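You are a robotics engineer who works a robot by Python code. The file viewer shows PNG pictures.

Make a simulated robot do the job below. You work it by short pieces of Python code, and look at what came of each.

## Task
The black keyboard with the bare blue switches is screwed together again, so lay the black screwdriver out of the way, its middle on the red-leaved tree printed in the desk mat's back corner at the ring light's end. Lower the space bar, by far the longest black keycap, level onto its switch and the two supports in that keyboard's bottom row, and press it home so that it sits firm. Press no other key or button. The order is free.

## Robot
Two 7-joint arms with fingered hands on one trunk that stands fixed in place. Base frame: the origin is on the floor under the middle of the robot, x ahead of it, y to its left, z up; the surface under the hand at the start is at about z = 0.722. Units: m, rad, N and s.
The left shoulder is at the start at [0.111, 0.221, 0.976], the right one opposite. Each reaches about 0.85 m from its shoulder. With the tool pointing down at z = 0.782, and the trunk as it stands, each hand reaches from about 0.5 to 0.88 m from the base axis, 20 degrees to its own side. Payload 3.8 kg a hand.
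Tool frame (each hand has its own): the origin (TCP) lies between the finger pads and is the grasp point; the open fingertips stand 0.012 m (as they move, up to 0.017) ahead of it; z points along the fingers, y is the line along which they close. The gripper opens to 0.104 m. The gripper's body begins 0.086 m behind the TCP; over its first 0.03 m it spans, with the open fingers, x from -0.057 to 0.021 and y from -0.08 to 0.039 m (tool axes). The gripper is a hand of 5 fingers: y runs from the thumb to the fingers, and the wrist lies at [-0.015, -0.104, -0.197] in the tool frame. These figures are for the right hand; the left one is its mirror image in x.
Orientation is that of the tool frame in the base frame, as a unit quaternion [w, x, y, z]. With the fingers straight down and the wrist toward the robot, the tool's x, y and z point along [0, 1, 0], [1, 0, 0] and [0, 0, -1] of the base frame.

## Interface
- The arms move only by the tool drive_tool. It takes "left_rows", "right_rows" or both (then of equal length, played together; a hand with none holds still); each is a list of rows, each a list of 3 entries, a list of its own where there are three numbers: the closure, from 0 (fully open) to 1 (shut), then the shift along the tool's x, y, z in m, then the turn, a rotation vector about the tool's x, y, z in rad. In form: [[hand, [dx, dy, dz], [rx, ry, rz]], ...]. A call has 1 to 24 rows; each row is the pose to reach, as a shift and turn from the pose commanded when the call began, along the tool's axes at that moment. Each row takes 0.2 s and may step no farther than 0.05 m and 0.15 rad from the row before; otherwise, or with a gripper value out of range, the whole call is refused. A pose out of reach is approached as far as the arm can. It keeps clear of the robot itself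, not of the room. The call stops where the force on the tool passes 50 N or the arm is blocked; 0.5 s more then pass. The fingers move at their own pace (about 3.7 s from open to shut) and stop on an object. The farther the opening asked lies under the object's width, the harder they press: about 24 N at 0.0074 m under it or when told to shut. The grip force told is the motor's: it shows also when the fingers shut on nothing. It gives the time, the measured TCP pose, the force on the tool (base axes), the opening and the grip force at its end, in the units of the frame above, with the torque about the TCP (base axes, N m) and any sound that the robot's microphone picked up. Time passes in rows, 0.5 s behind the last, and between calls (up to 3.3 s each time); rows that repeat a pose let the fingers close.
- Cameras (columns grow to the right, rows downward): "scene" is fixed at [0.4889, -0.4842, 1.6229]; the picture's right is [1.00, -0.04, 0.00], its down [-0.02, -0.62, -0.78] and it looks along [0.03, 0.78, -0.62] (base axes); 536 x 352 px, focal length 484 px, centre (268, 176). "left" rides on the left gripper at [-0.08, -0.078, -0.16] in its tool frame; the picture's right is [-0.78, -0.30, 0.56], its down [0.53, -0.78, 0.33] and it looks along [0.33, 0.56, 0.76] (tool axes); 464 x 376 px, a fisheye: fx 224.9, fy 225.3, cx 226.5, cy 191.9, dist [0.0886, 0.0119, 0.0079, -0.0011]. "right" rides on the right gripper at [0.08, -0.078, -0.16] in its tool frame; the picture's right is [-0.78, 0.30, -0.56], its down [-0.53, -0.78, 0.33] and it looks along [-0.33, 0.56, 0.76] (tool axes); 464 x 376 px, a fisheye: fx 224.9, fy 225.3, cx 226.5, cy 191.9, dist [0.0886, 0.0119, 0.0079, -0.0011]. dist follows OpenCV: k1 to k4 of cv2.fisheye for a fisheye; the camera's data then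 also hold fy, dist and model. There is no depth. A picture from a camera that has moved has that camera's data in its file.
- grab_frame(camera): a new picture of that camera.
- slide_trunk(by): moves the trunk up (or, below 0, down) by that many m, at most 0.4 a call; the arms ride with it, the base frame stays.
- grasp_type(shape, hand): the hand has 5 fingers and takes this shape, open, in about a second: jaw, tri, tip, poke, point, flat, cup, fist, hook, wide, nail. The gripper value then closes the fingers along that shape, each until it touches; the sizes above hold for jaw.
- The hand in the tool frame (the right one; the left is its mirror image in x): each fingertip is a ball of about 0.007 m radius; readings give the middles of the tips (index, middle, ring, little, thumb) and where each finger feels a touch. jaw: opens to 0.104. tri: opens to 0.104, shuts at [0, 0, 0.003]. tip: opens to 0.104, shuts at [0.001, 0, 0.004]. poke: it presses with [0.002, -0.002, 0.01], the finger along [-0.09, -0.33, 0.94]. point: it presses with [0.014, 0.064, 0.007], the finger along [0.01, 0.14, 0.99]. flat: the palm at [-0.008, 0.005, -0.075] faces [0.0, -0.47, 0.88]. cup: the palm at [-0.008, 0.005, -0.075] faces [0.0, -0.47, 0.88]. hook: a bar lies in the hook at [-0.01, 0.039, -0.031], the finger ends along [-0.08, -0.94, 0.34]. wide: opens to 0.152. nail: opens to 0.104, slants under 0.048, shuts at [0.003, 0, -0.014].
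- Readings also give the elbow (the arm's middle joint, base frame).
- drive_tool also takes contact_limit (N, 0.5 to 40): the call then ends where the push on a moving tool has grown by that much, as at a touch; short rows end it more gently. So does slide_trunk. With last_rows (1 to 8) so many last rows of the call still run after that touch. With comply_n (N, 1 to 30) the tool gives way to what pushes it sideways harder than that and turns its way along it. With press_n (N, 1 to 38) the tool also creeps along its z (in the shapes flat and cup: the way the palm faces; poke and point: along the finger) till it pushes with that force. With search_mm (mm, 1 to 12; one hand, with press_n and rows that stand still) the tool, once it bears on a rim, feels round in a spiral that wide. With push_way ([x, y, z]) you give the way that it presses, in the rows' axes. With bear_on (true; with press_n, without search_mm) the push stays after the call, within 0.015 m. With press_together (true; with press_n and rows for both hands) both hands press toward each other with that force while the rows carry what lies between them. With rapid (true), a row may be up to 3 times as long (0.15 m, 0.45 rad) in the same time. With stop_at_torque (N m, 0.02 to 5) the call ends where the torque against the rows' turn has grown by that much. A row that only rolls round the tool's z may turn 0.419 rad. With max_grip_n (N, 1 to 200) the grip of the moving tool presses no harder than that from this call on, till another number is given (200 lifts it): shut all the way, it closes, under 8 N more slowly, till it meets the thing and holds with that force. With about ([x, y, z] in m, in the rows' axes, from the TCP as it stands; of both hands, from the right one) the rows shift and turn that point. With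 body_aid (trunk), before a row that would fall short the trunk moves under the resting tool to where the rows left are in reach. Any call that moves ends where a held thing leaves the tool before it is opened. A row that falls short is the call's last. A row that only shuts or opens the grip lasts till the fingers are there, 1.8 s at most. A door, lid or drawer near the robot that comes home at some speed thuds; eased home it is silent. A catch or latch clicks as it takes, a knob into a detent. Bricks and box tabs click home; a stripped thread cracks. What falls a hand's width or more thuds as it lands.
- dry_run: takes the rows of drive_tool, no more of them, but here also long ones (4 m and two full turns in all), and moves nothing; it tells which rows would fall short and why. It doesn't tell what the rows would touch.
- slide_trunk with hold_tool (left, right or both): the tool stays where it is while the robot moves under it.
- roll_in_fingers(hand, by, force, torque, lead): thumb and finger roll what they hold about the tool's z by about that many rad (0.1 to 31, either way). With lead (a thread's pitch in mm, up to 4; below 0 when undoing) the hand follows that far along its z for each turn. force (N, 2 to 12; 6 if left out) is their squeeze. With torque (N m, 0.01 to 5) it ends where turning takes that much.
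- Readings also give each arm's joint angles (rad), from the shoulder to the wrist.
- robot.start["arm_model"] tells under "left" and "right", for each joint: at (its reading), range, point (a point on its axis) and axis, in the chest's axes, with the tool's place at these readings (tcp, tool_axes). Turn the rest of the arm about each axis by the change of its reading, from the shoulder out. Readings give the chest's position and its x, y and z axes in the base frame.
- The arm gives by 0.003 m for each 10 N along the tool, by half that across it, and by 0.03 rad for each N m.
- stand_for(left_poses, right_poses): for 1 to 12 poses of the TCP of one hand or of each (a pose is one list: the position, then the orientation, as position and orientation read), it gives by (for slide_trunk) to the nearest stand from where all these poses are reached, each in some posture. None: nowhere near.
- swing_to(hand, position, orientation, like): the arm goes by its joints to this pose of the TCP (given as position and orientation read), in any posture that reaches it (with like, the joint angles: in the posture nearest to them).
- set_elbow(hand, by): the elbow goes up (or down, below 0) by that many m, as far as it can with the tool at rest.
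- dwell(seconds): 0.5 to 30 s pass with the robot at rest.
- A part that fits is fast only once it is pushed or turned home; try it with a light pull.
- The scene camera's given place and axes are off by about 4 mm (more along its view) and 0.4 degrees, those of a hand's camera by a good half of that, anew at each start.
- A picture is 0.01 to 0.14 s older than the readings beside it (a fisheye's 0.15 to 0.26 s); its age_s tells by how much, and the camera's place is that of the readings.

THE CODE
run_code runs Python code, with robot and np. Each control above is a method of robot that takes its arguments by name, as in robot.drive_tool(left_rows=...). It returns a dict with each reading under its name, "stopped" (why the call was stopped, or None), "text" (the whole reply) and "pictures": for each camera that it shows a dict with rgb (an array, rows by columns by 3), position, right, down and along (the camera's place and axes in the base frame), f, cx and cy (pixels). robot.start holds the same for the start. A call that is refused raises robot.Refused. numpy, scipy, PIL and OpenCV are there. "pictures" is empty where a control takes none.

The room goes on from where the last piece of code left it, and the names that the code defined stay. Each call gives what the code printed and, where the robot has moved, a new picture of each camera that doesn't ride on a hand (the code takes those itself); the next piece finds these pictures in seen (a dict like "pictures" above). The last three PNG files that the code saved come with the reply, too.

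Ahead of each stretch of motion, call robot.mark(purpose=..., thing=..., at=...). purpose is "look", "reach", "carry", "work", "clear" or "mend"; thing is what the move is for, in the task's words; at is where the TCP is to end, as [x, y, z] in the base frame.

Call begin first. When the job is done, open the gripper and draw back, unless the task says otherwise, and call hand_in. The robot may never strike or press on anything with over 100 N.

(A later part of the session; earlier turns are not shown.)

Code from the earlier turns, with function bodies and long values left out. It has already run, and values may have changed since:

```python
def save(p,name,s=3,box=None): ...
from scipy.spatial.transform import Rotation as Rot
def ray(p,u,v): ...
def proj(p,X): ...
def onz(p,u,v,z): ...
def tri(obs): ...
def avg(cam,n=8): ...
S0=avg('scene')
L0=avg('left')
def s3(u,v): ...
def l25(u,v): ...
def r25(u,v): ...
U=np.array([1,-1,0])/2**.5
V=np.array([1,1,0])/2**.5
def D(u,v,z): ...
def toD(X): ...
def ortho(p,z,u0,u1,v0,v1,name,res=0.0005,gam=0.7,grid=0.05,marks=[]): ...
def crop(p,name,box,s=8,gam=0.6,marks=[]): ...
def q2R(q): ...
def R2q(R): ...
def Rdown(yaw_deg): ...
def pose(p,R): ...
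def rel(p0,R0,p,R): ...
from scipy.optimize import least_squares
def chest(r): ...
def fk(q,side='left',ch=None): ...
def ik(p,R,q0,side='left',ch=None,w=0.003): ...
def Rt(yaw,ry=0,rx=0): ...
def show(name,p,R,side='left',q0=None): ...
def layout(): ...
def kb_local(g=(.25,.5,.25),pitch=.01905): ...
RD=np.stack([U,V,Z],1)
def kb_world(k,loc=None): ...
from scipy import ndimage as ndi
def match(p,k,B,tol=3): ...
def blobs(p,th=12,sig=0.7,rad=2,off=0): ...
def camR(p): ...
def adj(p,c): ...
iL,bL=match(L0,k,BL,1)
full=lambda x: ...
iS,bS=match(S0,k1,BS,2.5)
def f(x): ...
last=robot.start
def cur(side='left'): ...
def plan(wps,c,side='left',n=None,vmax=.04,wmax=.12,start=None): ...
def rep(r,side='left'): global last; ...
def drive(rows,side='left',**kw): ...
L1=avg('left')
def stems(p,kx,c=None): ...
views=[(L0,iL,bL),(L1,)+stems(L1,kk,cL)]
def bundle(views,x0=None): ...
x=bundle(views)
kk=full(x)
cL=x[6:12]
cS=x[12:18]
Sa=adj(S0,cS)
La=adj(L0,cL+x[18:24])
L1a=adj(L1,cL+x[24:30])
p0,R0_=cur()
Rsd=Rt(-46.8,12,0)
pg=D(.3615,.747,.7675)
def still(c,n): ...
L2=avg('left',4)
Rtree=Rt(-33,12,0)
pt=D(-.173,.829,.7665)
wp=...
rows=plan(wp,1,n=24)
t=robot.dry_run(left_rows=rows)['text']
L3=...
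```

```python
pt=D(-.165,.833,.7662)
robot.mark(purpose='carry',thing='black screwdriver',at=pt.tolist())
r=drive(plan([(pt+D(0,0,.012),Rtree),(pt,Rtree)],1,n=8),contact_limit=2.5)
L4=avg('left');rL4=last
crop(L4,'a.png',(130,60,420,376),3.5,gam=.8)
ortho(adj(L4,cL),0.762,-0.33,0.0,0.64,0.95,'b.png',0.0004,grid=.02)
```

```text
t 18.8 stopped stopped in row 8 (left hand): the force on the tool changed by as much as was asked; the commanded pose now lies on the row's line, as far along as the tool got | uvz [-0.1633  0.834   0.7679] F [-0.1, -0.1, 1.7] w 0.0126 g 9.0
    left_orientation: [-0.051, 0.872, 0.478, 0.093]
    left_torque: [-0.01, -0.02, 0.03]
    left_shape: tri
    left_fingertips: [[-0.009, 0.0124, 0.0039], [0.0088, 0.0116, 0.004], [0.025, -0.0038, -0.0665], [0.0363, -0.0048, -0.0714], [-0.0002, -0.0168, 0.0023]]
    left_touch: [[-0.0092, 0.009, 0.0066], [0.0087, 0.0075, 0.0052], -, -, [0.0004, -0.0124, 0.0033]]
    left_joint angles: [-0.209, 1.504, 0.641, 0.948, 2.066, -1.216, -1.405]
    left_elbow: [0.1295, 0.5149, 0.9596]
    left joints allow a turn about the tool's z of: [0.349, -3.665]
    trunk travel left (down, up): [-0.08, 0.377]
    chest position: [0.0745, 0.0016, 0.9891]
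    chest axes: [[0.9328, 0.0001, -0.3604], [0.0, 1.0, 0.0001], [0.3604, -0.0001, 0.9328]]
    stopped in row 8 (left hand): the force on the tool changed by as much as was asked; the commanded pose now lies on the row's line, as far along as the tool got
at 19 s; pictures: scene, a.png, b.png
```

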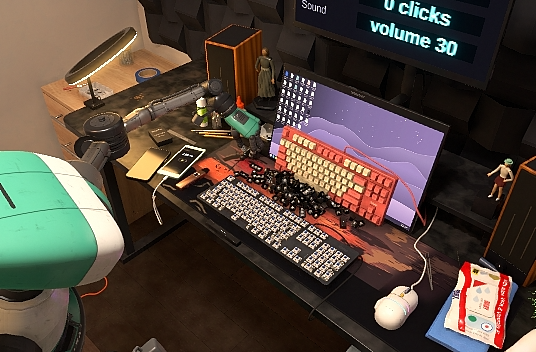

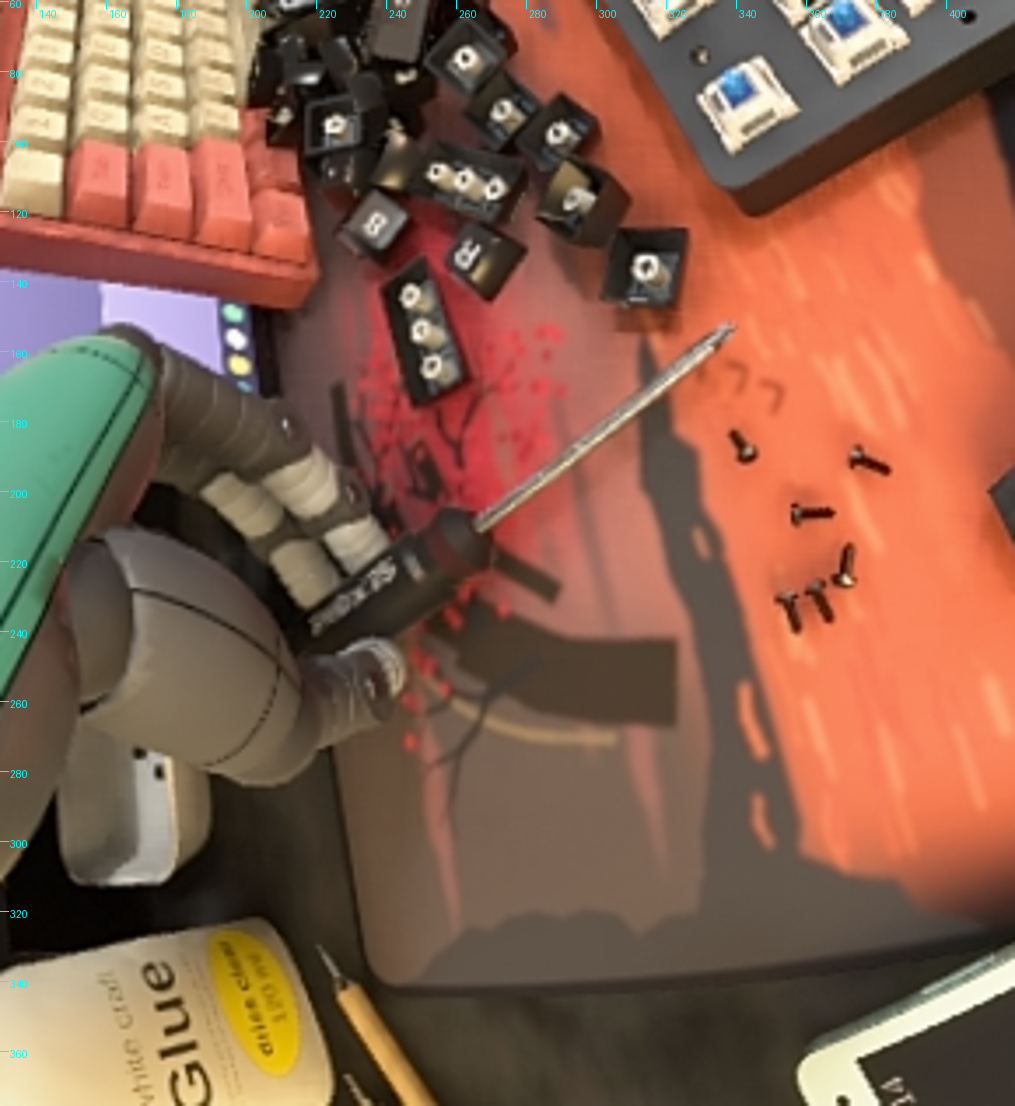

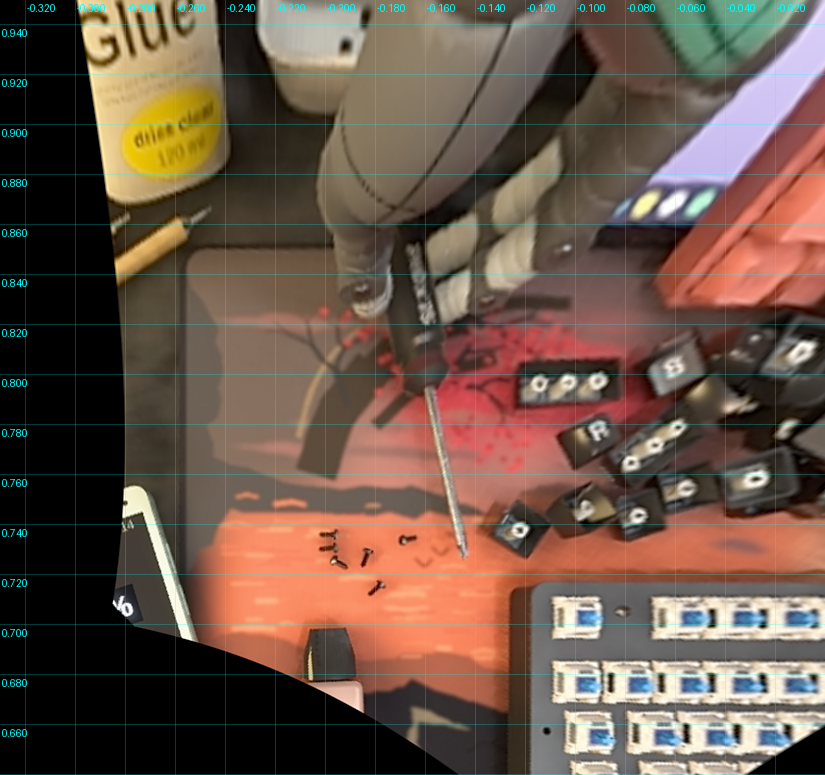

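```python
for v in [.553,.54,.53,.52,.5,.48]:
    print(v,[robot.stand_for(left_poses=[pose(D(.018,v,z),Rt(45,0,rx)) for z in (.765,.80,.84)]+[pose(D(.016,.601,.79),Rt(45,0,rx))])['text'] for rx in (0,10,-10)])
ortho(La,0.759,-.07,0.11,0.52,0.64,'a.png',0.00015,grid=.01,gam=.55)
ortho(Sa,0.759,-.07,0.11,0.52,0.64,'b.png',0.00015,grid=.01,gam=.55)
```

```text
0.553 ['by: 0.1', 'by: 0.0', 'by: 0.1']
0.54 ['by: 0.1', 'by: 0.0', 'by: 0.2']
0.53 ['by: 0.1', 'by: 0.1', 'by: 0.2']
0.52 ['by: 0.2', 'by: 0.1', 'by: 0.2']
0.5 ['by: 0.2', 'by: 0.1', 'by: 0.2']
0.48 ['by: 0.2', 'by: 0.2', 'by: 0.2']
at 19 s; pictures: scene, a.png, b.png
```

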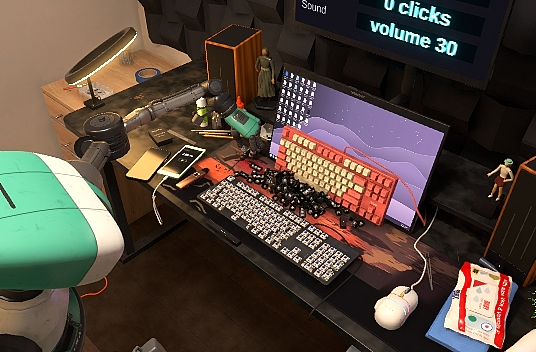

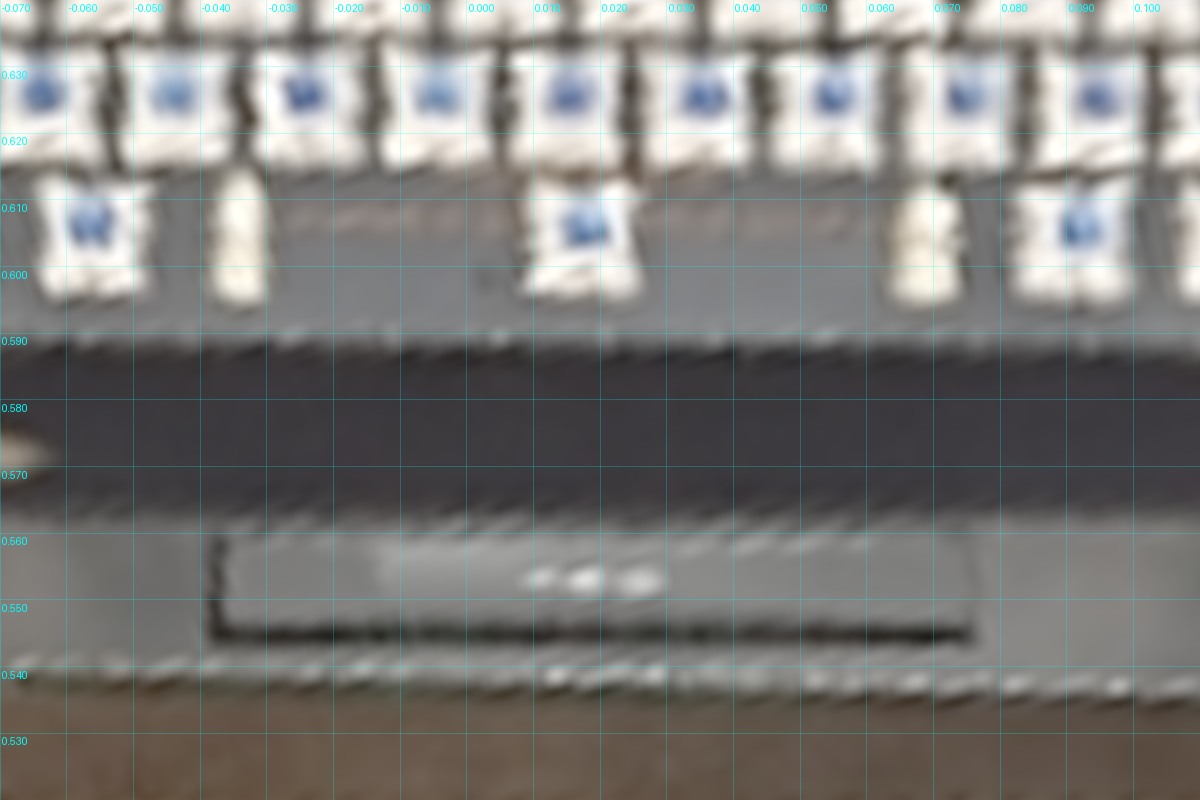

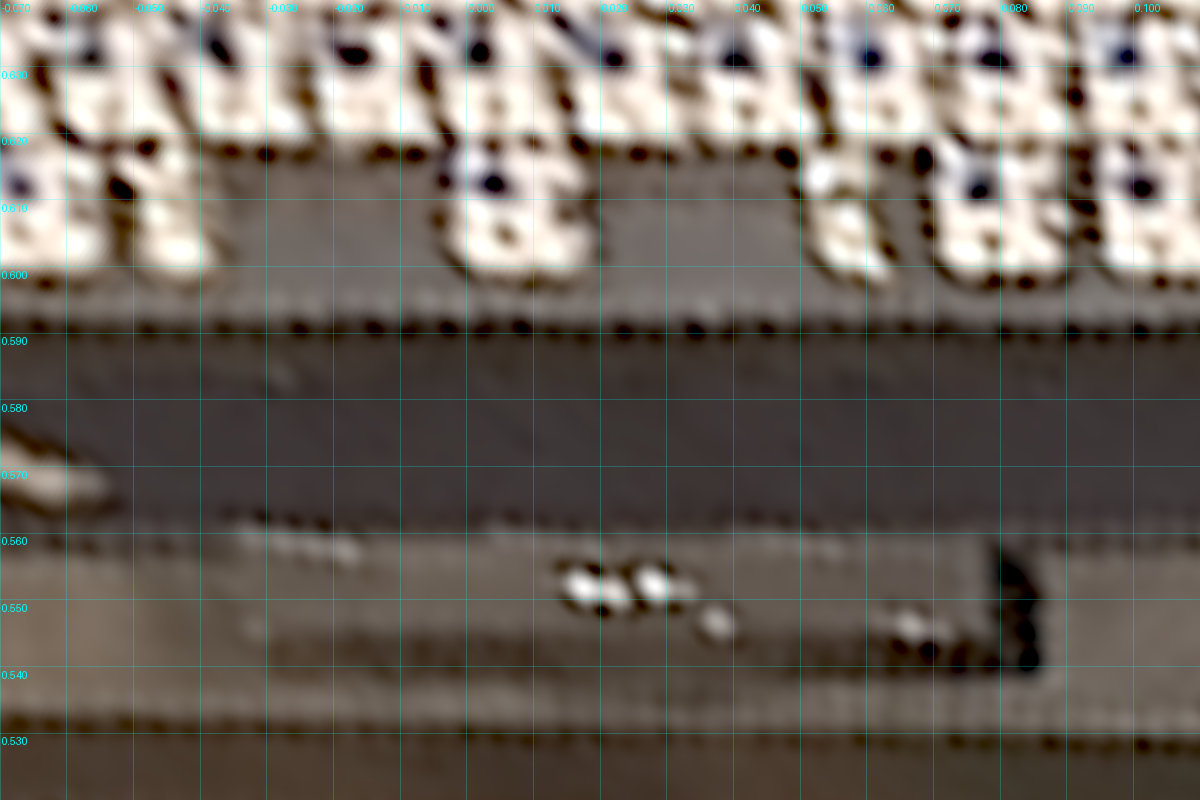

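```python
robot.mark(purpose='clear',thing='black screwdriver',at=(cur()[0]+[0,0,.15]).tolist())
r=drive(still(.70,1))
if r['left_gripper_width']>.025:
    r=rep(robot.slide_trunk(by=0.15))
L5=avg('left');rL5=last
crop(L5,'a.png',(0,0,464,376),2.5,gam=.8)
ortho(adj(L5,cL),0.76,-0.33,0.0,0.64,0.95,'b.png',0.0004,grid=.02)
```

```text
t 20.5 stopped None | uvz [-0.1633  0.8335  0.7684] F [0.4, -0.1, 1.5] w 0.0311 g 0.2
    left_orientation: [-0.05, 0.872, 0.478, 0.094]
    left_mean force: [0.02, -0.01, 1.13]
    left_torque: [-0.05, 0.0, -0.01]
    left_shape: tri
    left_fingertips: [[-0.0085, 0.0266, 0.0052], [0.0094, 0.0229, 0.0044], [0.0247, -0.0068, -0.0556], [0.0354, -0.0088, -0.0622], [-0.0004, -0.0247, 0.0027]]
    left_touch: [[-0.0131, 0.0283, 0.0134], -, -, -, -]
    left_joint angles: [-0.208, 1.499, 0.646, 0.951, 2.059, -1.22, -1.403]
    left_elbow: [0.133, 0.514, 0.9588]
    left joints allow a turn about the tool's z of: [0.349, -3.665]
    trunk travel left (down, up): [-0.08, 0.377]
    chest position: [0.0745, 0.0015, 0.9891]
    chest axes: [[0.9328, 0.0, -0.3604], [0.0001, 1.0, 0.0002], [0.3604, -0.0002, 0.9328]]
t 23.1 stopped None | uvz [-0.1635  0.8331  0.9148] F [-0.6, 0.2, 0.3] w 0.0307 g 0.0
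    left_orientation: [-0.05, 0.872, 0.478, 0.092]
    left_torque: [0.01, -0.02, -0.01]
    left_shape: tri
    left_fingertips: [[-0.0088, 0.0227, 0.0034], [0.0094, 0.0229, 0.0044], [0.0247, -0.0068, -0.0556], [0.0369, -0.0098, -0.0623], [-0.0004, -0.0247, 0.0027]]
    left_joint angles: [-1.086, 1.888, 0.651, 0.581, 2.798, -1.101, -1.656]
    left_elbow: [0.1568, 0.4911, 1.1687]
    trunk travel left (down, up): [-0.23, 0.227]
    chest position: [0.0106, 0.0004, 1.1569]
    chest axes: [[0.9906, 0.0, -0.1365], [0.0, 1.0, -0.0001], [0.1365, 0.0001, 0.9906]]
at 23 s; pictures: scene, a.png, b.png
```

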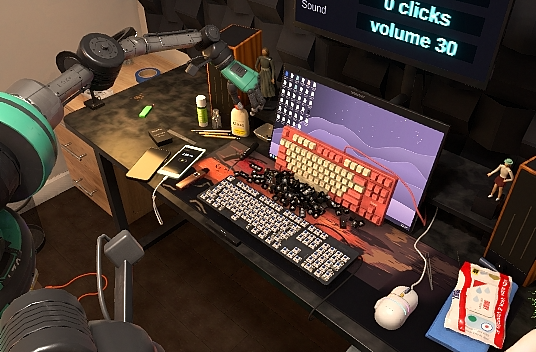

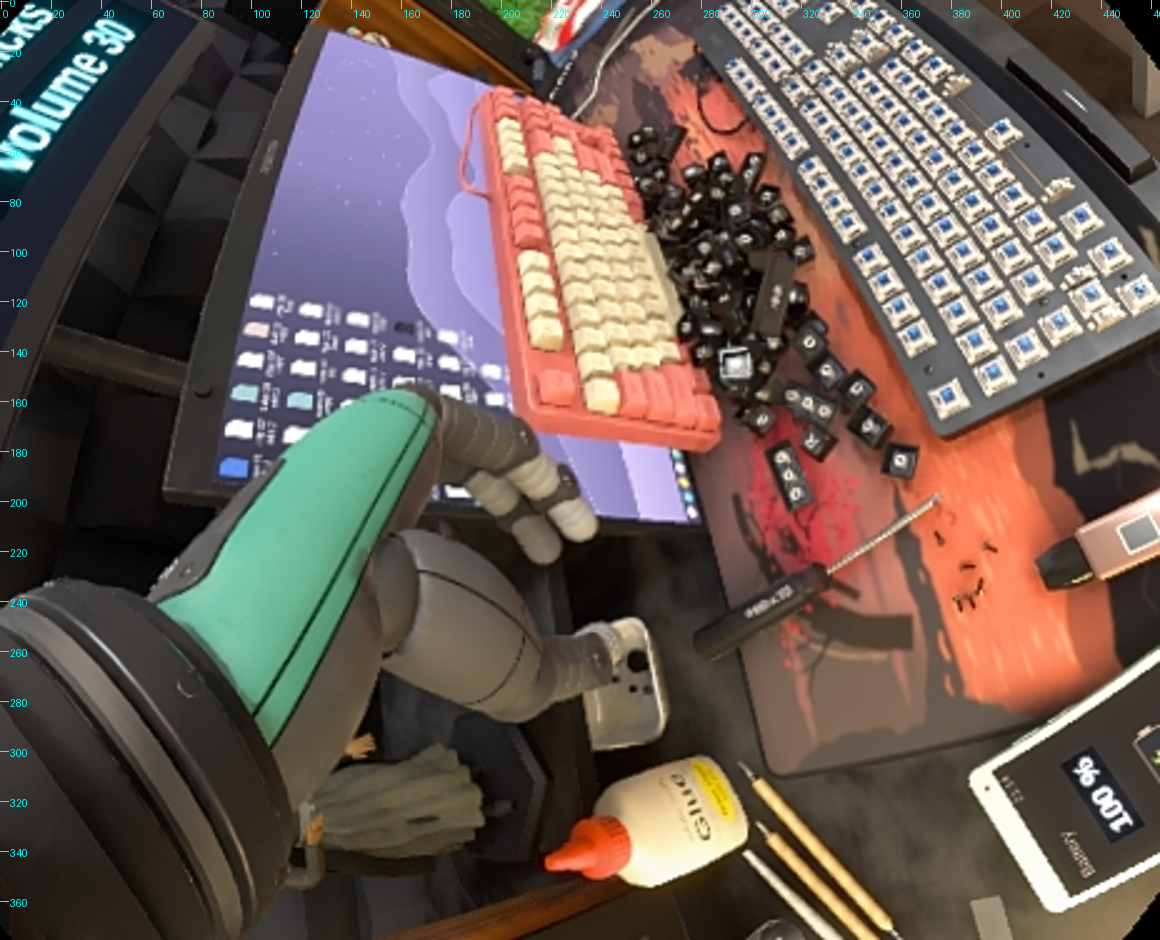

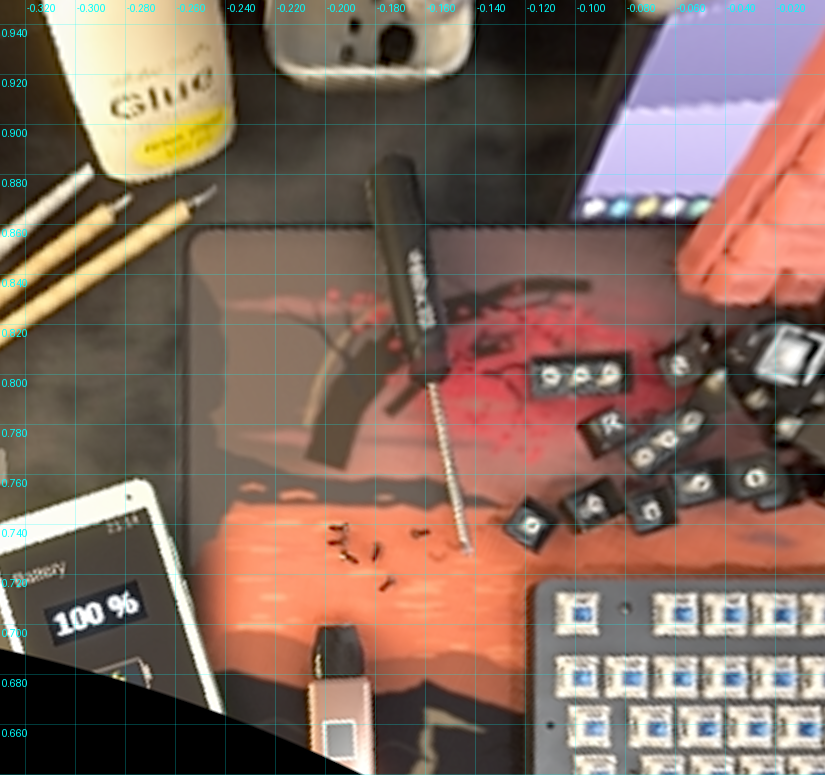

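```python
CH=chest(last)
Rb=Rt(44.7); pre=D(.0195,.5525,.805)
wp=[(D(-.05,.63,.875),Rt(20,4)),(pre,Rb)]
rows=plan(wp,.66)
print(len(rows),robot.dry_run(left_rows=rows)['text'])
p0,R0_=cur()
print(robot.dry_run(left_rows=rows+[[.66]+rel(p0,R0_,p,R) for p,R in [(D(.0195,.5525,.765),Rb),(D(.0195,.5525,.81),Rb),(D(.016,.601,.81),Rb),(D(.016,.601,.785),Rb)]])['text'])
q=np.array(last['left_joint angles'])
for rw in rows:
    q,e,m=ik(p0+R0_@rw[1],R0_@Rot.from_rotvec(rw[2]).as_matrix(),q); print(np.round(q,2),round(e,4),toD(fk(q)[2][3]))
```

```text
17 every row is in reach
left fingertips at the last pose, as now bent (base frame): [[0.426, 0.386, 0.803], [0.414, 0.4, 0.803], [0.381, 0.39, 0.863], [0.372, 0.397, 0.869], [0.387, 0.36, 0.804]]
every row is in reach
left fingertips at the last pose, as now bent (base frame): [[0.458, 0.423, 0.783], [0.446, 0.436, 0.783], [0.413, 0.427, 0.843], [0.404, 0.433, 0.849], [0.419, 0.397, 0.784]]
[-1.    1.83  0.66  0.69  2.68 -1.05 -1.59] 0.002 [-0.2515  0.4544  1.1692]
[-0.87  1.78  0.59  0.8   2.58 -1.   -1.5 ] 0.0002 [-0.2663  0.4464  1.1712]
[-0.73  1.66  0.61  0.98  2.31 -0.95 -1.29] 0.0001 [-0.2923  0.4303  1.1605]
[-0.69  1.51  0.74  1.19  1.99 -0.93 -1.01] 0.0001 [-0.3169  0.4103  1.1368]
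[-0.72  1.39  0.85  1.39  1.74 -0.92 -0.73] 0.0001 [-0.3344  0.3908  1.1169]
[-0.75  1.31  0.9   1.56  1.55 -0.92 -0.47] 0.0001 [-0.3458  0.375   1.1044]
[-0.78  1.25  0.93  1.7   1.38 -0.92 -0.22] 0.0 [-0.3537  0.3623  1.0959]
[-0.8   1.21  0.92  1.83  1.22 -0.94  0.03] 0.0 [-0.359   0.3526  1.0896]
[-0.81  1.18  0.9   1.95  1.08 -0.98  0.27] 0.0 [-0.3619  0.3462  1.0849]
[-0.81  1.17  0.87  2.05  0.94 -1.04  0.51] 0.0 [-0.3629  0.3431  1.0816]
[-0.8   1.18  0.82  2.15  0.83 -1.1   0.73] 0.0 [-0.362   0.3441  1.0803]
[-0.79  1.21  0.73  2.21  0.71 -1.16  0.97] 0.0 [-0.3577  0.3519  1.0832]
[-0.77  1.3   0.62  2.25  0.62 -1.21  1.24] 0.0001 [-0.3477  0.3696  1.0941]
[-0.77  1.43  0.52  2.26  0.57 -1.23  1.5 ] 0.0001 [-0.3311  0.3939  1.1148]
[-0.81  1.57  0.47  2.26  0.56 -1.23  1.72] 0.0001 [-0.31    0.4162  1.1373]
[-0.85  1.66  0.46  2.25  0.57 -1.24  1.85] 0.0001 [-0.2936  0.4295  1.1504]
[-0.85  1.69  0.45  2.25  0.57 -1.23  1.89] 0.0001 [-0.2873  0.434   1.1551]
at 23 s; pictures: scene
```

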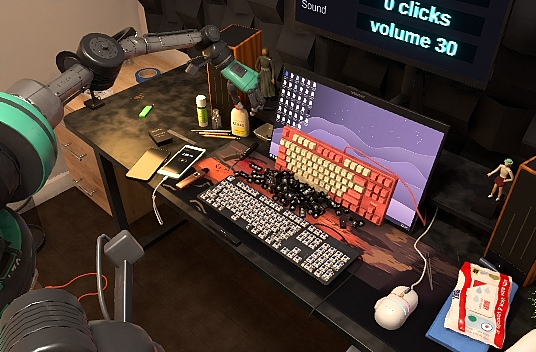

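```python
robot.mark(purpose='reach',thing='space bar',at=D(.0195,.5525,.766).tolist())
r=drive(rows); print(Rot.from_matrix(Rb.T@cur()[1]).as_rotvec())
L6=avg('left',12);rL6=last
crop(L6,'a.png',(0,0,464,376),2.5,gam=.7)
crop(L6,'b.png',(190,130,330,300),7,gam=.55)
```

```text
t 27.1 stopped None | uvz [0.0185 0.5521 0.8074] F [0.7, -0.5, -0.8] w 0.0338 g 0.1
    left_orientation: [0.002, 0.386, 0.923, 0.0]
    left_torque: [0.02, 0.02, 0.0]
    left_shape: tri
    left_fingertips: [[-0.0092, 0.025, 0.0036], [0.0087, 0.0239, 0.0042], [0.0247, -0.0068, -0.0556], [0.0369, -0.0098, -0.0623], [0.0003, -0.0264, 0.0035]]
    left_joint angles: [-0.663, 1.738, 0.244, 2.257, 0.586, -1.204, 1.934]
    left_elbow: [0.1122, 0.5088, 1.1722]
    left joints allow a turn about the tool's z of: [4.189, -1.396]
    trunk travel left (down, up): [-0.23, 0.227]
    chest position: [0.0092, 0.0008, 1.1579]
    chest axes: [[0.9908, 0.0, -0.135], [0.0, 1.0, -0.0001], [0.135, 0.0001, 0.9908]]
[-0.0015 -0.0037  0.0016]
at 27 s; pictures: scene, a.png, b.png
```

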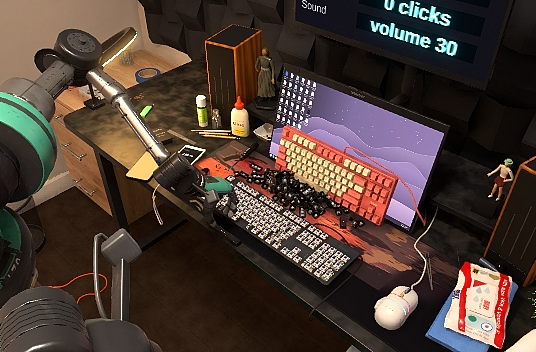

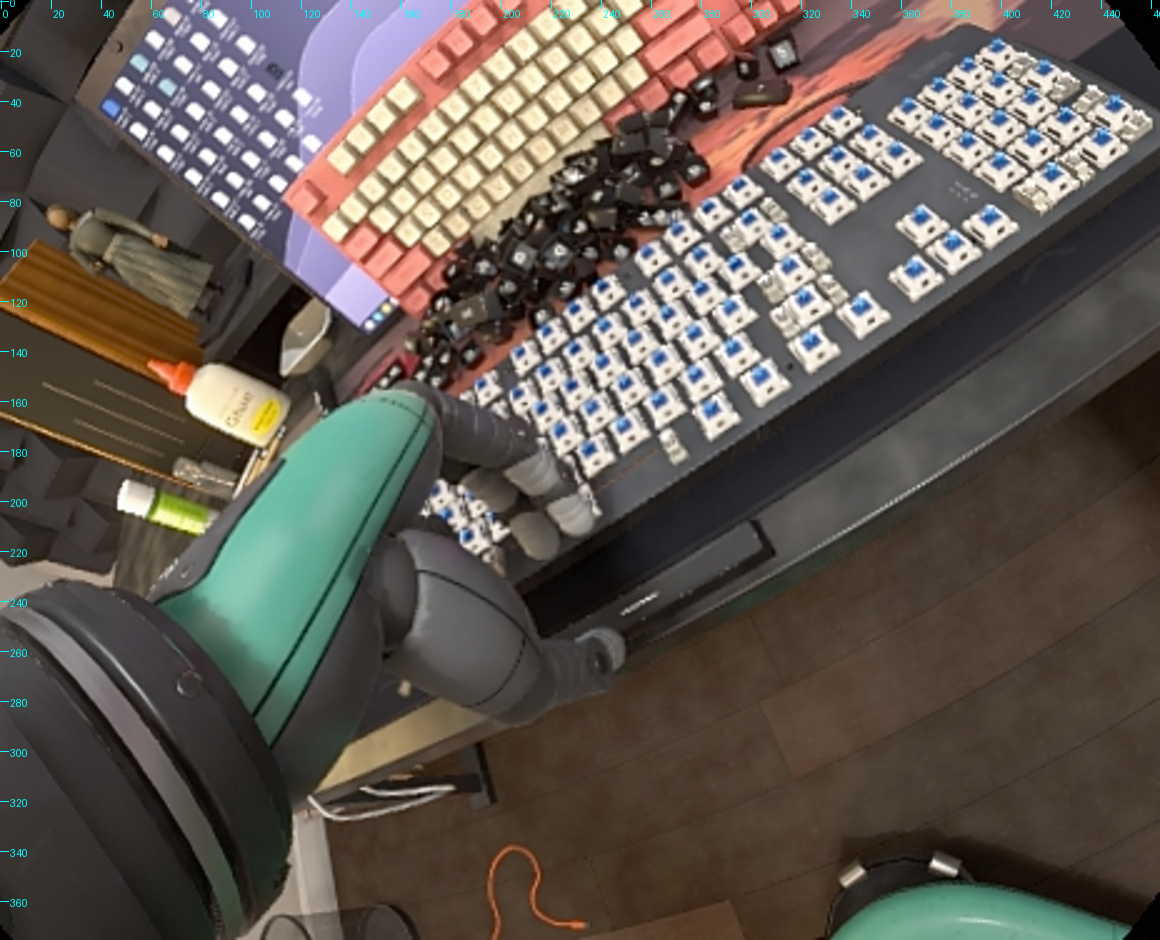

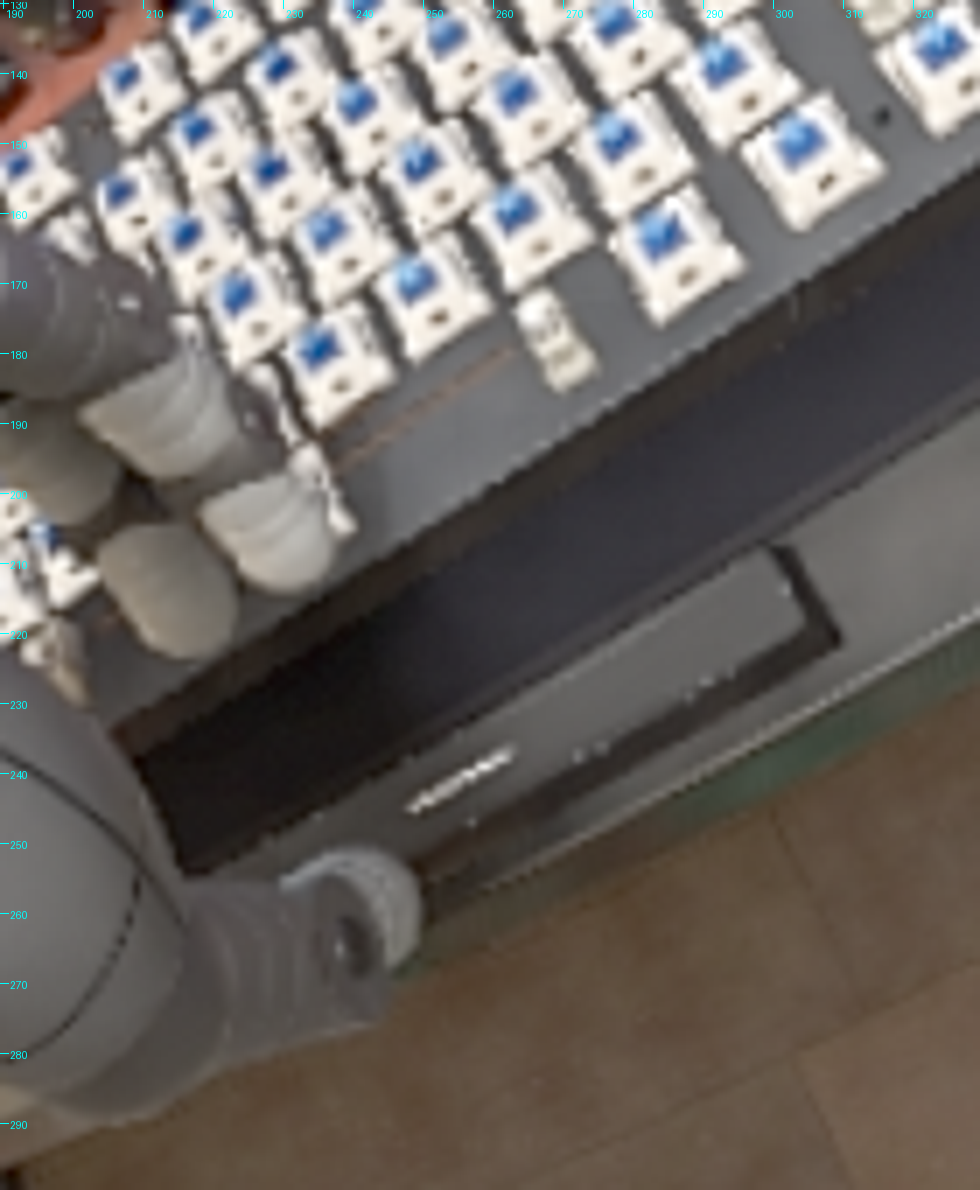

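```python
def pnp(p,c0,kx=None,verbose=True):
    kx=kk if kx is None else kx; c=c0.copy()
    for it in range(2):
        i,b=stems(p,kx,c); W=kb_world(kx)
        for j in range(2):
            f=lambda x:np.r_[(proj(adj(p,x),W[i])-b).ravel()/.2,(x-c0)[:3]/.001,(x-c0)[3:]/.003]
            s=least_squares(f,c,x_scale=.002,loss='soft_l1',f_scale=1.5); c=s.x
            e=np.linalg.norm(proj(adj(p,c),W[i])-b,axis=1); ok=e<.8; i,b=i[ok],b[ok]
    if verbose: print('pnp n',len(i),'rms %.2f'%np.sqrt(np.mean(e[ok]**2)),'d',(c-c0)*1000)
    return c,i,b
views=[]
for p in [L0,L1,L2,L3,L4,L5,L6]:
    c,i,b=pnp(p,cL); views.append((p,i,b))
x=bundle(views);kk=full(x);cL=x[6:12];cS=x[12:18];Sa=adj(S0,cS)
VA=[adj(v[0],cL+x[18+6*j:24+6*j]) for j,v in enumerate(views)]
ortho(VA[6],0.759,-.07,0.11,0.52,0.64,'a.png',0.00015,grid=.01,gam=.55)
ortho(VA[5],0.759,-.07,0.11,0.52,0.64,'b.png',0.00015,grid=.01,gam=.5)
crop(L5,'c.png',(370,10,464,100),11,gam=.5)
```

```text
pnp n 88 rms 0.13 d [ 0.1455 -0.2756  0.0117  0.1588  0.1926  0.1507]
pnp n 19 rms 0.14 d [-0.0048 -0.0189 -0.0985 -1.0506 -0.1976  0.0915]
pnp n 13 rms 0.12 d [-0.431   0.0345 -1.8751 -1.0351 -0.6982  2.133 ]
pnp n 38 rms 0.22 d [ 0.1188 -3.6891 -2.3952 -0.0371 -3.2509  5.7902]
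pnp n 16 rms 0.28 d [ 0.2987 -2.5716  0.4465  3.348  -2.8587  1.4622]
pnp n 79 rms 0.19 d [ 2.7144 -0.65   -2.9505  1.189  -5.9708  3.8067]
pnp n 75 rms 0.22 d [ 2.8843 -1.021   0.2037  4.7639 -7.0423  3.3142]
[[ 0.0162  0.6006  0.7771  0.0045 -0.0028 -0.0081]
 [ 0.0015 -0.0014 -0.0025  0.0011  0.0021  0.0028]
 [-0.0005  0.0001  0.0026 -0.0052  0.0014  0.007 ]
 [ 0.0001  0.0005  0.0003 -0.0019  0.0007 -0.0011]
 [ 0.0001  0.0002  0.0002 -0.0008 -0.0001 -0.0008]
 [-0.0004  0.0004 -0.0014 -0.0008  0.0002  0.0004]
 [-0.0004 -0.002  -0.0005  0.0014  0.0008 -0.0001]
 [-0.0006 -0.0015  0.0012  0.001  -0.0009 -0.0007]
 [ 0.0006  0.0008 -0.001   0.0013  0.0006  0.0004]
 [ 0.0007  0.      0.0009 -0.0002 -0.0011  0.0031]] 0.5250130992745263
at 27 s; pictures: a.png, b.png, c.png
```

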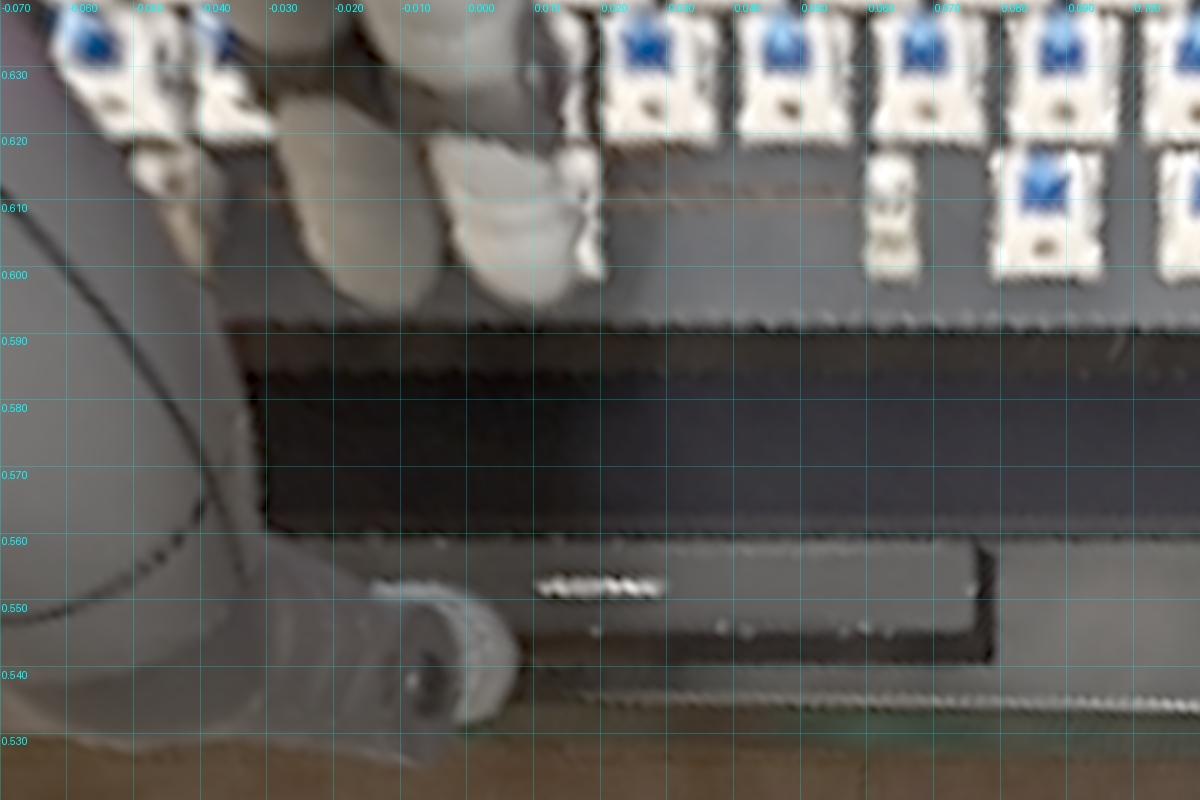

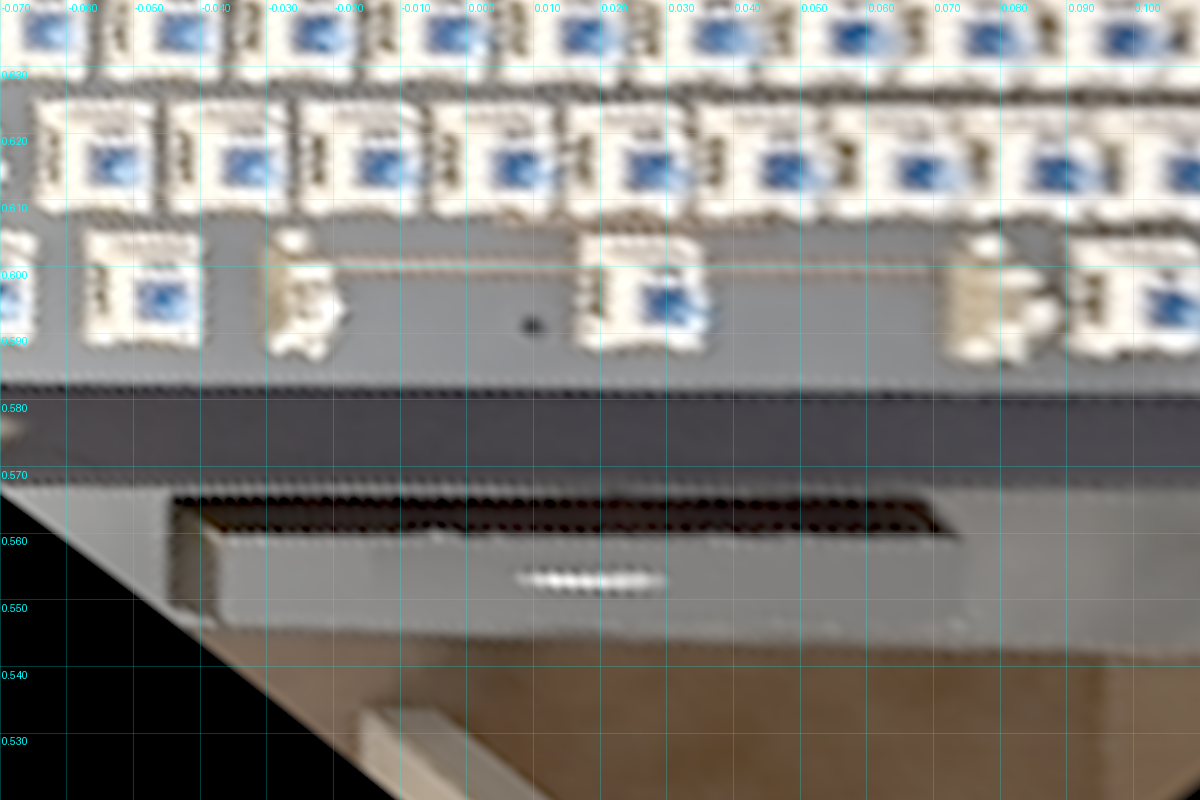

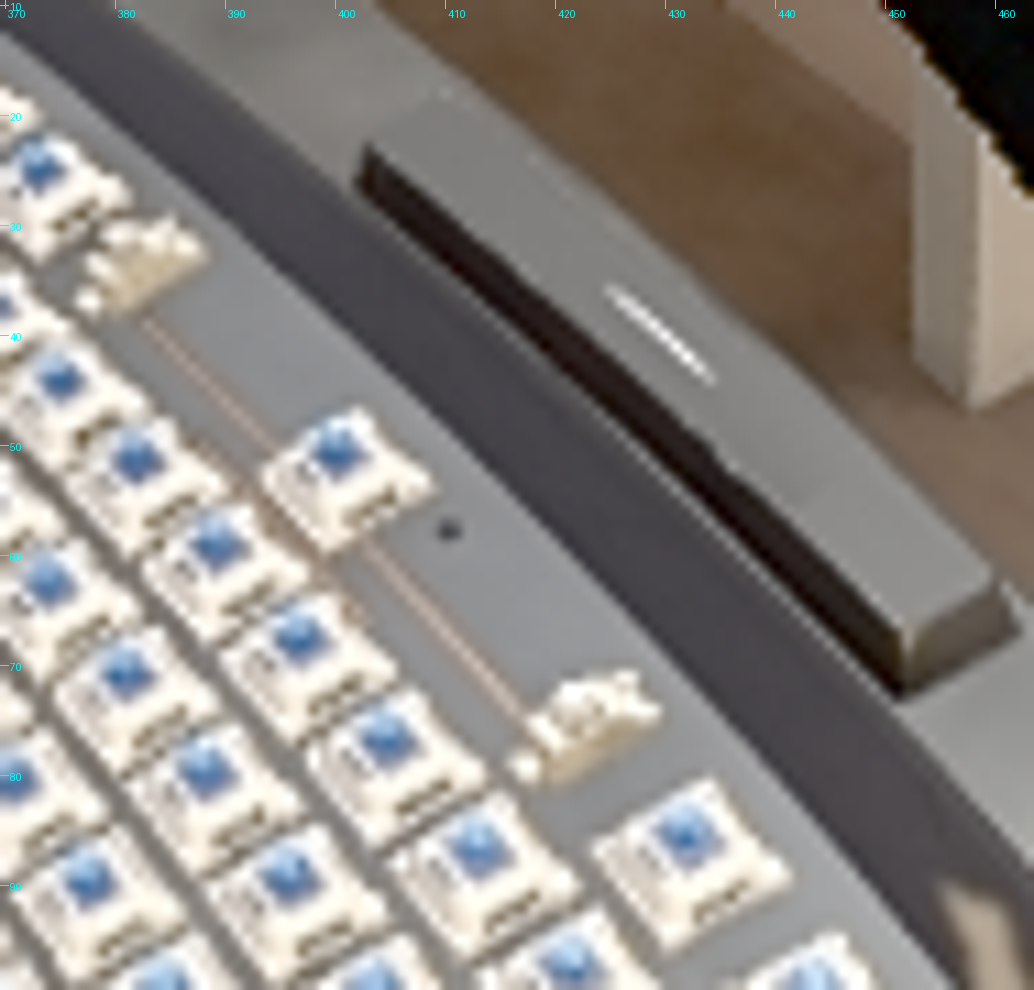

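```python
KK=full(np.array([.0162,.6006,.777,0,0,-.008]))
def pnp2(p,c0,sp=.004,sr=.006,verbose=True,near=None):
    c=c0.copy(); W=kb_world(KK)
    for it in range(3):
        i,b=stems(p,KK,c)
        for j in range(3):
            f=lambda x:np.r_[(proj(adj(p,x),W[i])-b).ravel()/.2,(x-c0)[:3]/sp,(x-c0)[3:]/sr]
            s=least_squares(f,c,x_scale=.002,loss='soft_l1',f_scale=1.); c=s.x
            e=np.linalg.norm(proj(adj(p,c),W[i])-b,axis=1); ok=e<[1,.55,.55][j]; i,b=i[ok],b[ok]
    if verbose: print('pnp n',len(i),'rms %.2f'%np.sqrt(np.mean(e[ok]**2)),'d',(c-c0)*1000)
    return adj(p,c),c
K0,_=pnp2(L0,cL);K5,_=pnp2(L5,cL);K6,c6=pnp2(L6,cL);K1,_=pnp2(L1,cL);K2,_=pnp2(L2,cL);K3,_=pnp2(L3,cL)
def barpts(b):
    # b: u,v,z(bottom centre),rx,ry,rz, L,W, Lt,Wt,H, dv top, slope
    L,W,Lt,Wt,H,dv,sl=b[6:13]
    loc={'bFL':(-L/2,-W/2,0),'bFR':(L/2,-W/2,0),'bBR':(L/2,W/2,0),'bBL':(-L/2,W/2,0),
         'tFL':(-Lt/2,dv-Wt/2,H-sl),'tFR':(Lt/2,dv-Wt/2,H-sl),'tBR':(Lt/2,dv+Wt/2,H+sl),'tBL':(-Lt/2,dv+Wt/2,H+sl),'c':(0,dv,H)}
    R=Rot.from_rotvec(b[3:6]).as_matrix()
    return {k:RD@(R@np.array(v)+b[:3]) for k,v in loc.items()}
def edge(p,A,B,t0,t1,sign=0,rng=1.8):
    g=np.asarray(p['rgb'],float).mean(2); ts=np.linspace(t0,t1,40); X=A+ts[:,None]*(B-A); q=proj(p,X); d=proj(p,X+1e-3*(B-A))-q; d/=np.linalg.norm(d,axis=1)[:,None]; n=np.stack([-d[:,1],d[:,0]],1)
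    os=np.arange(-rng-1,rng+1.01,.05); Q=q[:,None]+os[None,:,None]*n[:,None]
    I=ndi.map_coordinates(g,[Q[...,1],Q[...,0]],order=3); from scipy.stats import trim_mean
    pr=trim_mean(I,.15,axis=0); gr=ndi.gaussian_filter1d(pr,6,order=1)*20
    a=np.abs(gr) if sign==0 else sign*gr; a[np.abs(os)>rng]=0; j=a.argmax()
    return q[20]+os[j]*n[20],n[20],ts[20],os[j],gr[j]
def drawbar(p,b,name,box,s=9,gam=.55,extra=[]):
    Pp=barpts(b); ms=[]
    for a,c in [('bFL','bFR'),('bFR','bBR'),('bBR','bBL'),('bBL','bFL'),('tFL','tFR'),('tFR','tBR'),('tBR','tBL'),('tBL','tFL')]:
        n=int(np.linalg.norm(Pp[a]-Pp[c])/.004)+2
        ms+=[Pp[a]+t*(Pp[c]-Pp[a]) for t in np.linspace(0,1,n)]
    crop(p,name,box,s,gam,marks=ms+list(extra))
def logo(p,X):
    g=np.asarray(p['rgb'],float).mean(2); us=np.arange(-.014,.0141,.0002); vs=np.arange(-.0035,.00351,.0002); uu,vv=np.meshgrid(us,vs)
    Xs=X+uu[...,None]*U+vv[...,None]*V; q=proj(p,Xs); I=ndi.map_coordinates(g,[q[...,1],q[...,0]],order=1)
    w=np.clip(I-np.median(I)-15,0,None); return proj(p,(w[...,None]*Xs).sum((0,1))/w.sum())
b0=np.array([.0195,.5526,.7505,0,0,-.012,.118,.018,.113,.0135,.008,0,0])
E=[(K6,'bFL','bFR',.55,.75),(K6,'bFL','bFR',.75,.97),(K6,'tFL','tFR',.55,.75),(K6,'tFL','tFR',.75,.97),(K6,'tBL','tBR',.15,.5),(K6,'tBL','tBR',.5,.97),(K6,'tFR','tBR',.15,.85),(K6,'bFR','bBR',.15,.8),
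   (K5,'bBL','bBR',.04,.5),(K5,'bBL','bBR',.5,.95),(K5,'tBL','tBR',.04,.5),(K5,'tBL','tBR',.5,.95),(K5,'tFL','tBL',.15,.85),(K5,'bFL','bBL',.2,.85),(K5,'tFL','tFR',.03,.2),
   (K0,'bFL','bFR',.04,.5),(K0,'bFL','bFR',.5,.95),(K0,'tFL','tFR',.04,.5),(K0,'tFL','tFR',.5,.95)]
b=b0.copy()
for it in range(3):
    Pp=barpts(b); ob=[edge(p,Pp[a],Pp[c],t0,t1,rng=1.4 if p is not K0 else .6) for p,a,c,t0,t1 in E]; lg=[(p,logo(p,Pp['c'])) for p in (K0,K5,K6)]
    def f(b):
        Pp=barpts(b); r=[(proj(p,Pp[a]+o[2]*(Pp[c]-Pp[a]))-o[0])@o[1]/(.2 if p is not K0 else .5) for (p,a,c,_,_),o in zip(E,ob)]
        return np.r_[r,np.concatenate([(proj(p,Pp['c'])-q)/.3 for p,q in lg]),b[3:5]/.001,(b[6:]-b0[6:])/[.001,.001,.003,.003,.003,.0005,.0005]]
    s=least_squares(f,b,x_scale=.001);b=s.x;print(b*1000);print(np.round(s.fun,1))
print('logo',toD(tri([(p,*q) for p,q in lg])[0]),tri([(p,*q) for p,q in lg])[1])
bar0=b.copy()
drawbar(K6,b,'a.png',(210,190,320,280));drawbar(K5,b,'b.png',(390,10,464,85),12)
```

```text
pnp n 88 rms 0.13 d [-3.3531 -0.3365  2.22   -4.4784  9.1083 -1.8329]
pnp n 79 rms 0.18 d [ 0.5517  0.7254 -0.2135  0.6371  2.9699 -0.4737]
pnp n 73 rms 0.20 d [ 0.8301 -1.2529  0.8742 -5.2093 -1.3416  6.4365]
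pnp n 18 rms 0.08 d [ 0.4693  0.3583  1.2287 -1.5813  2.6287 -0.9901]
pnp n 13 rms 0.09 d [ 0.124   0.5946 -0.6713 -1.0187  1.2333  0.1241]
pnp n 37 rms 0.21 d [-1.7235 -2.5198 -0.3618 -1.3599  6.6726  1.6538]
[ 19.8221 552.2642 748.3135  -0.0031  -0.0267   1.027  117.1938  17.2322
 112.4765  13.5341   9.5631   0.1641   0.0293]
[ 0.4 -0.3  0.4  0.2  0.7 -0.1  0.2  0.7  0.2 -0.6 -0.3 -0.5  0.2  0.6
 -0.8  0.  -0.1  0.2  0.1  0.  -0.3 -0.7 -0.6 -2.8  1.7 -0.  -0.  -0.8
 -0.8 -0.2  0.   0.5  0.3  0.1]
[ 19.8189 552.2508 748.4046  -0.0041  -0.0273   0.8268 117.2172  17.2297
 112.4537  13.5255   9.4548   0.1767   0.013 ]
[ 0.4 -0.3  0.3  0.3  0.8 -0.1  0.2  0.7  0.2 -0.5 -0.3 -0.5  0.2  0.6
 -0.8 -0.  -0.2  0.3  0.1  0.  -0.3 -0.7 -0.6 -2.9  1.7 -0.  -0.  -0.8
 -0.8 -0.2  0.   0.5  0.4  0. ]
[ 19.8157 552.2485 748.3493  -0.0043  -0.0311   0.8131 117.2139  17.2189
 112.4297  13.5169   9.49     0.1778   0.0043]
[ 0.3 -0.2  0.3  0.3  0.8 -0.2  0.2  0.8  0.2 -0.6 -0.3 -0.5  0.2  0.6
 -0.8  0.  -0.2  0.3  0.1  0.  -0.3 -0.7 -0.5 -2.8  1.7 -0.  -0.  -0.8
 -0.8 -0.2  0.   0.5  0.4  0. ]
logo [0.0201 0.5524 0.757 ] [0.0004 0.0004 0.0006]
at 27 s; pictures: a.png, b.png
```

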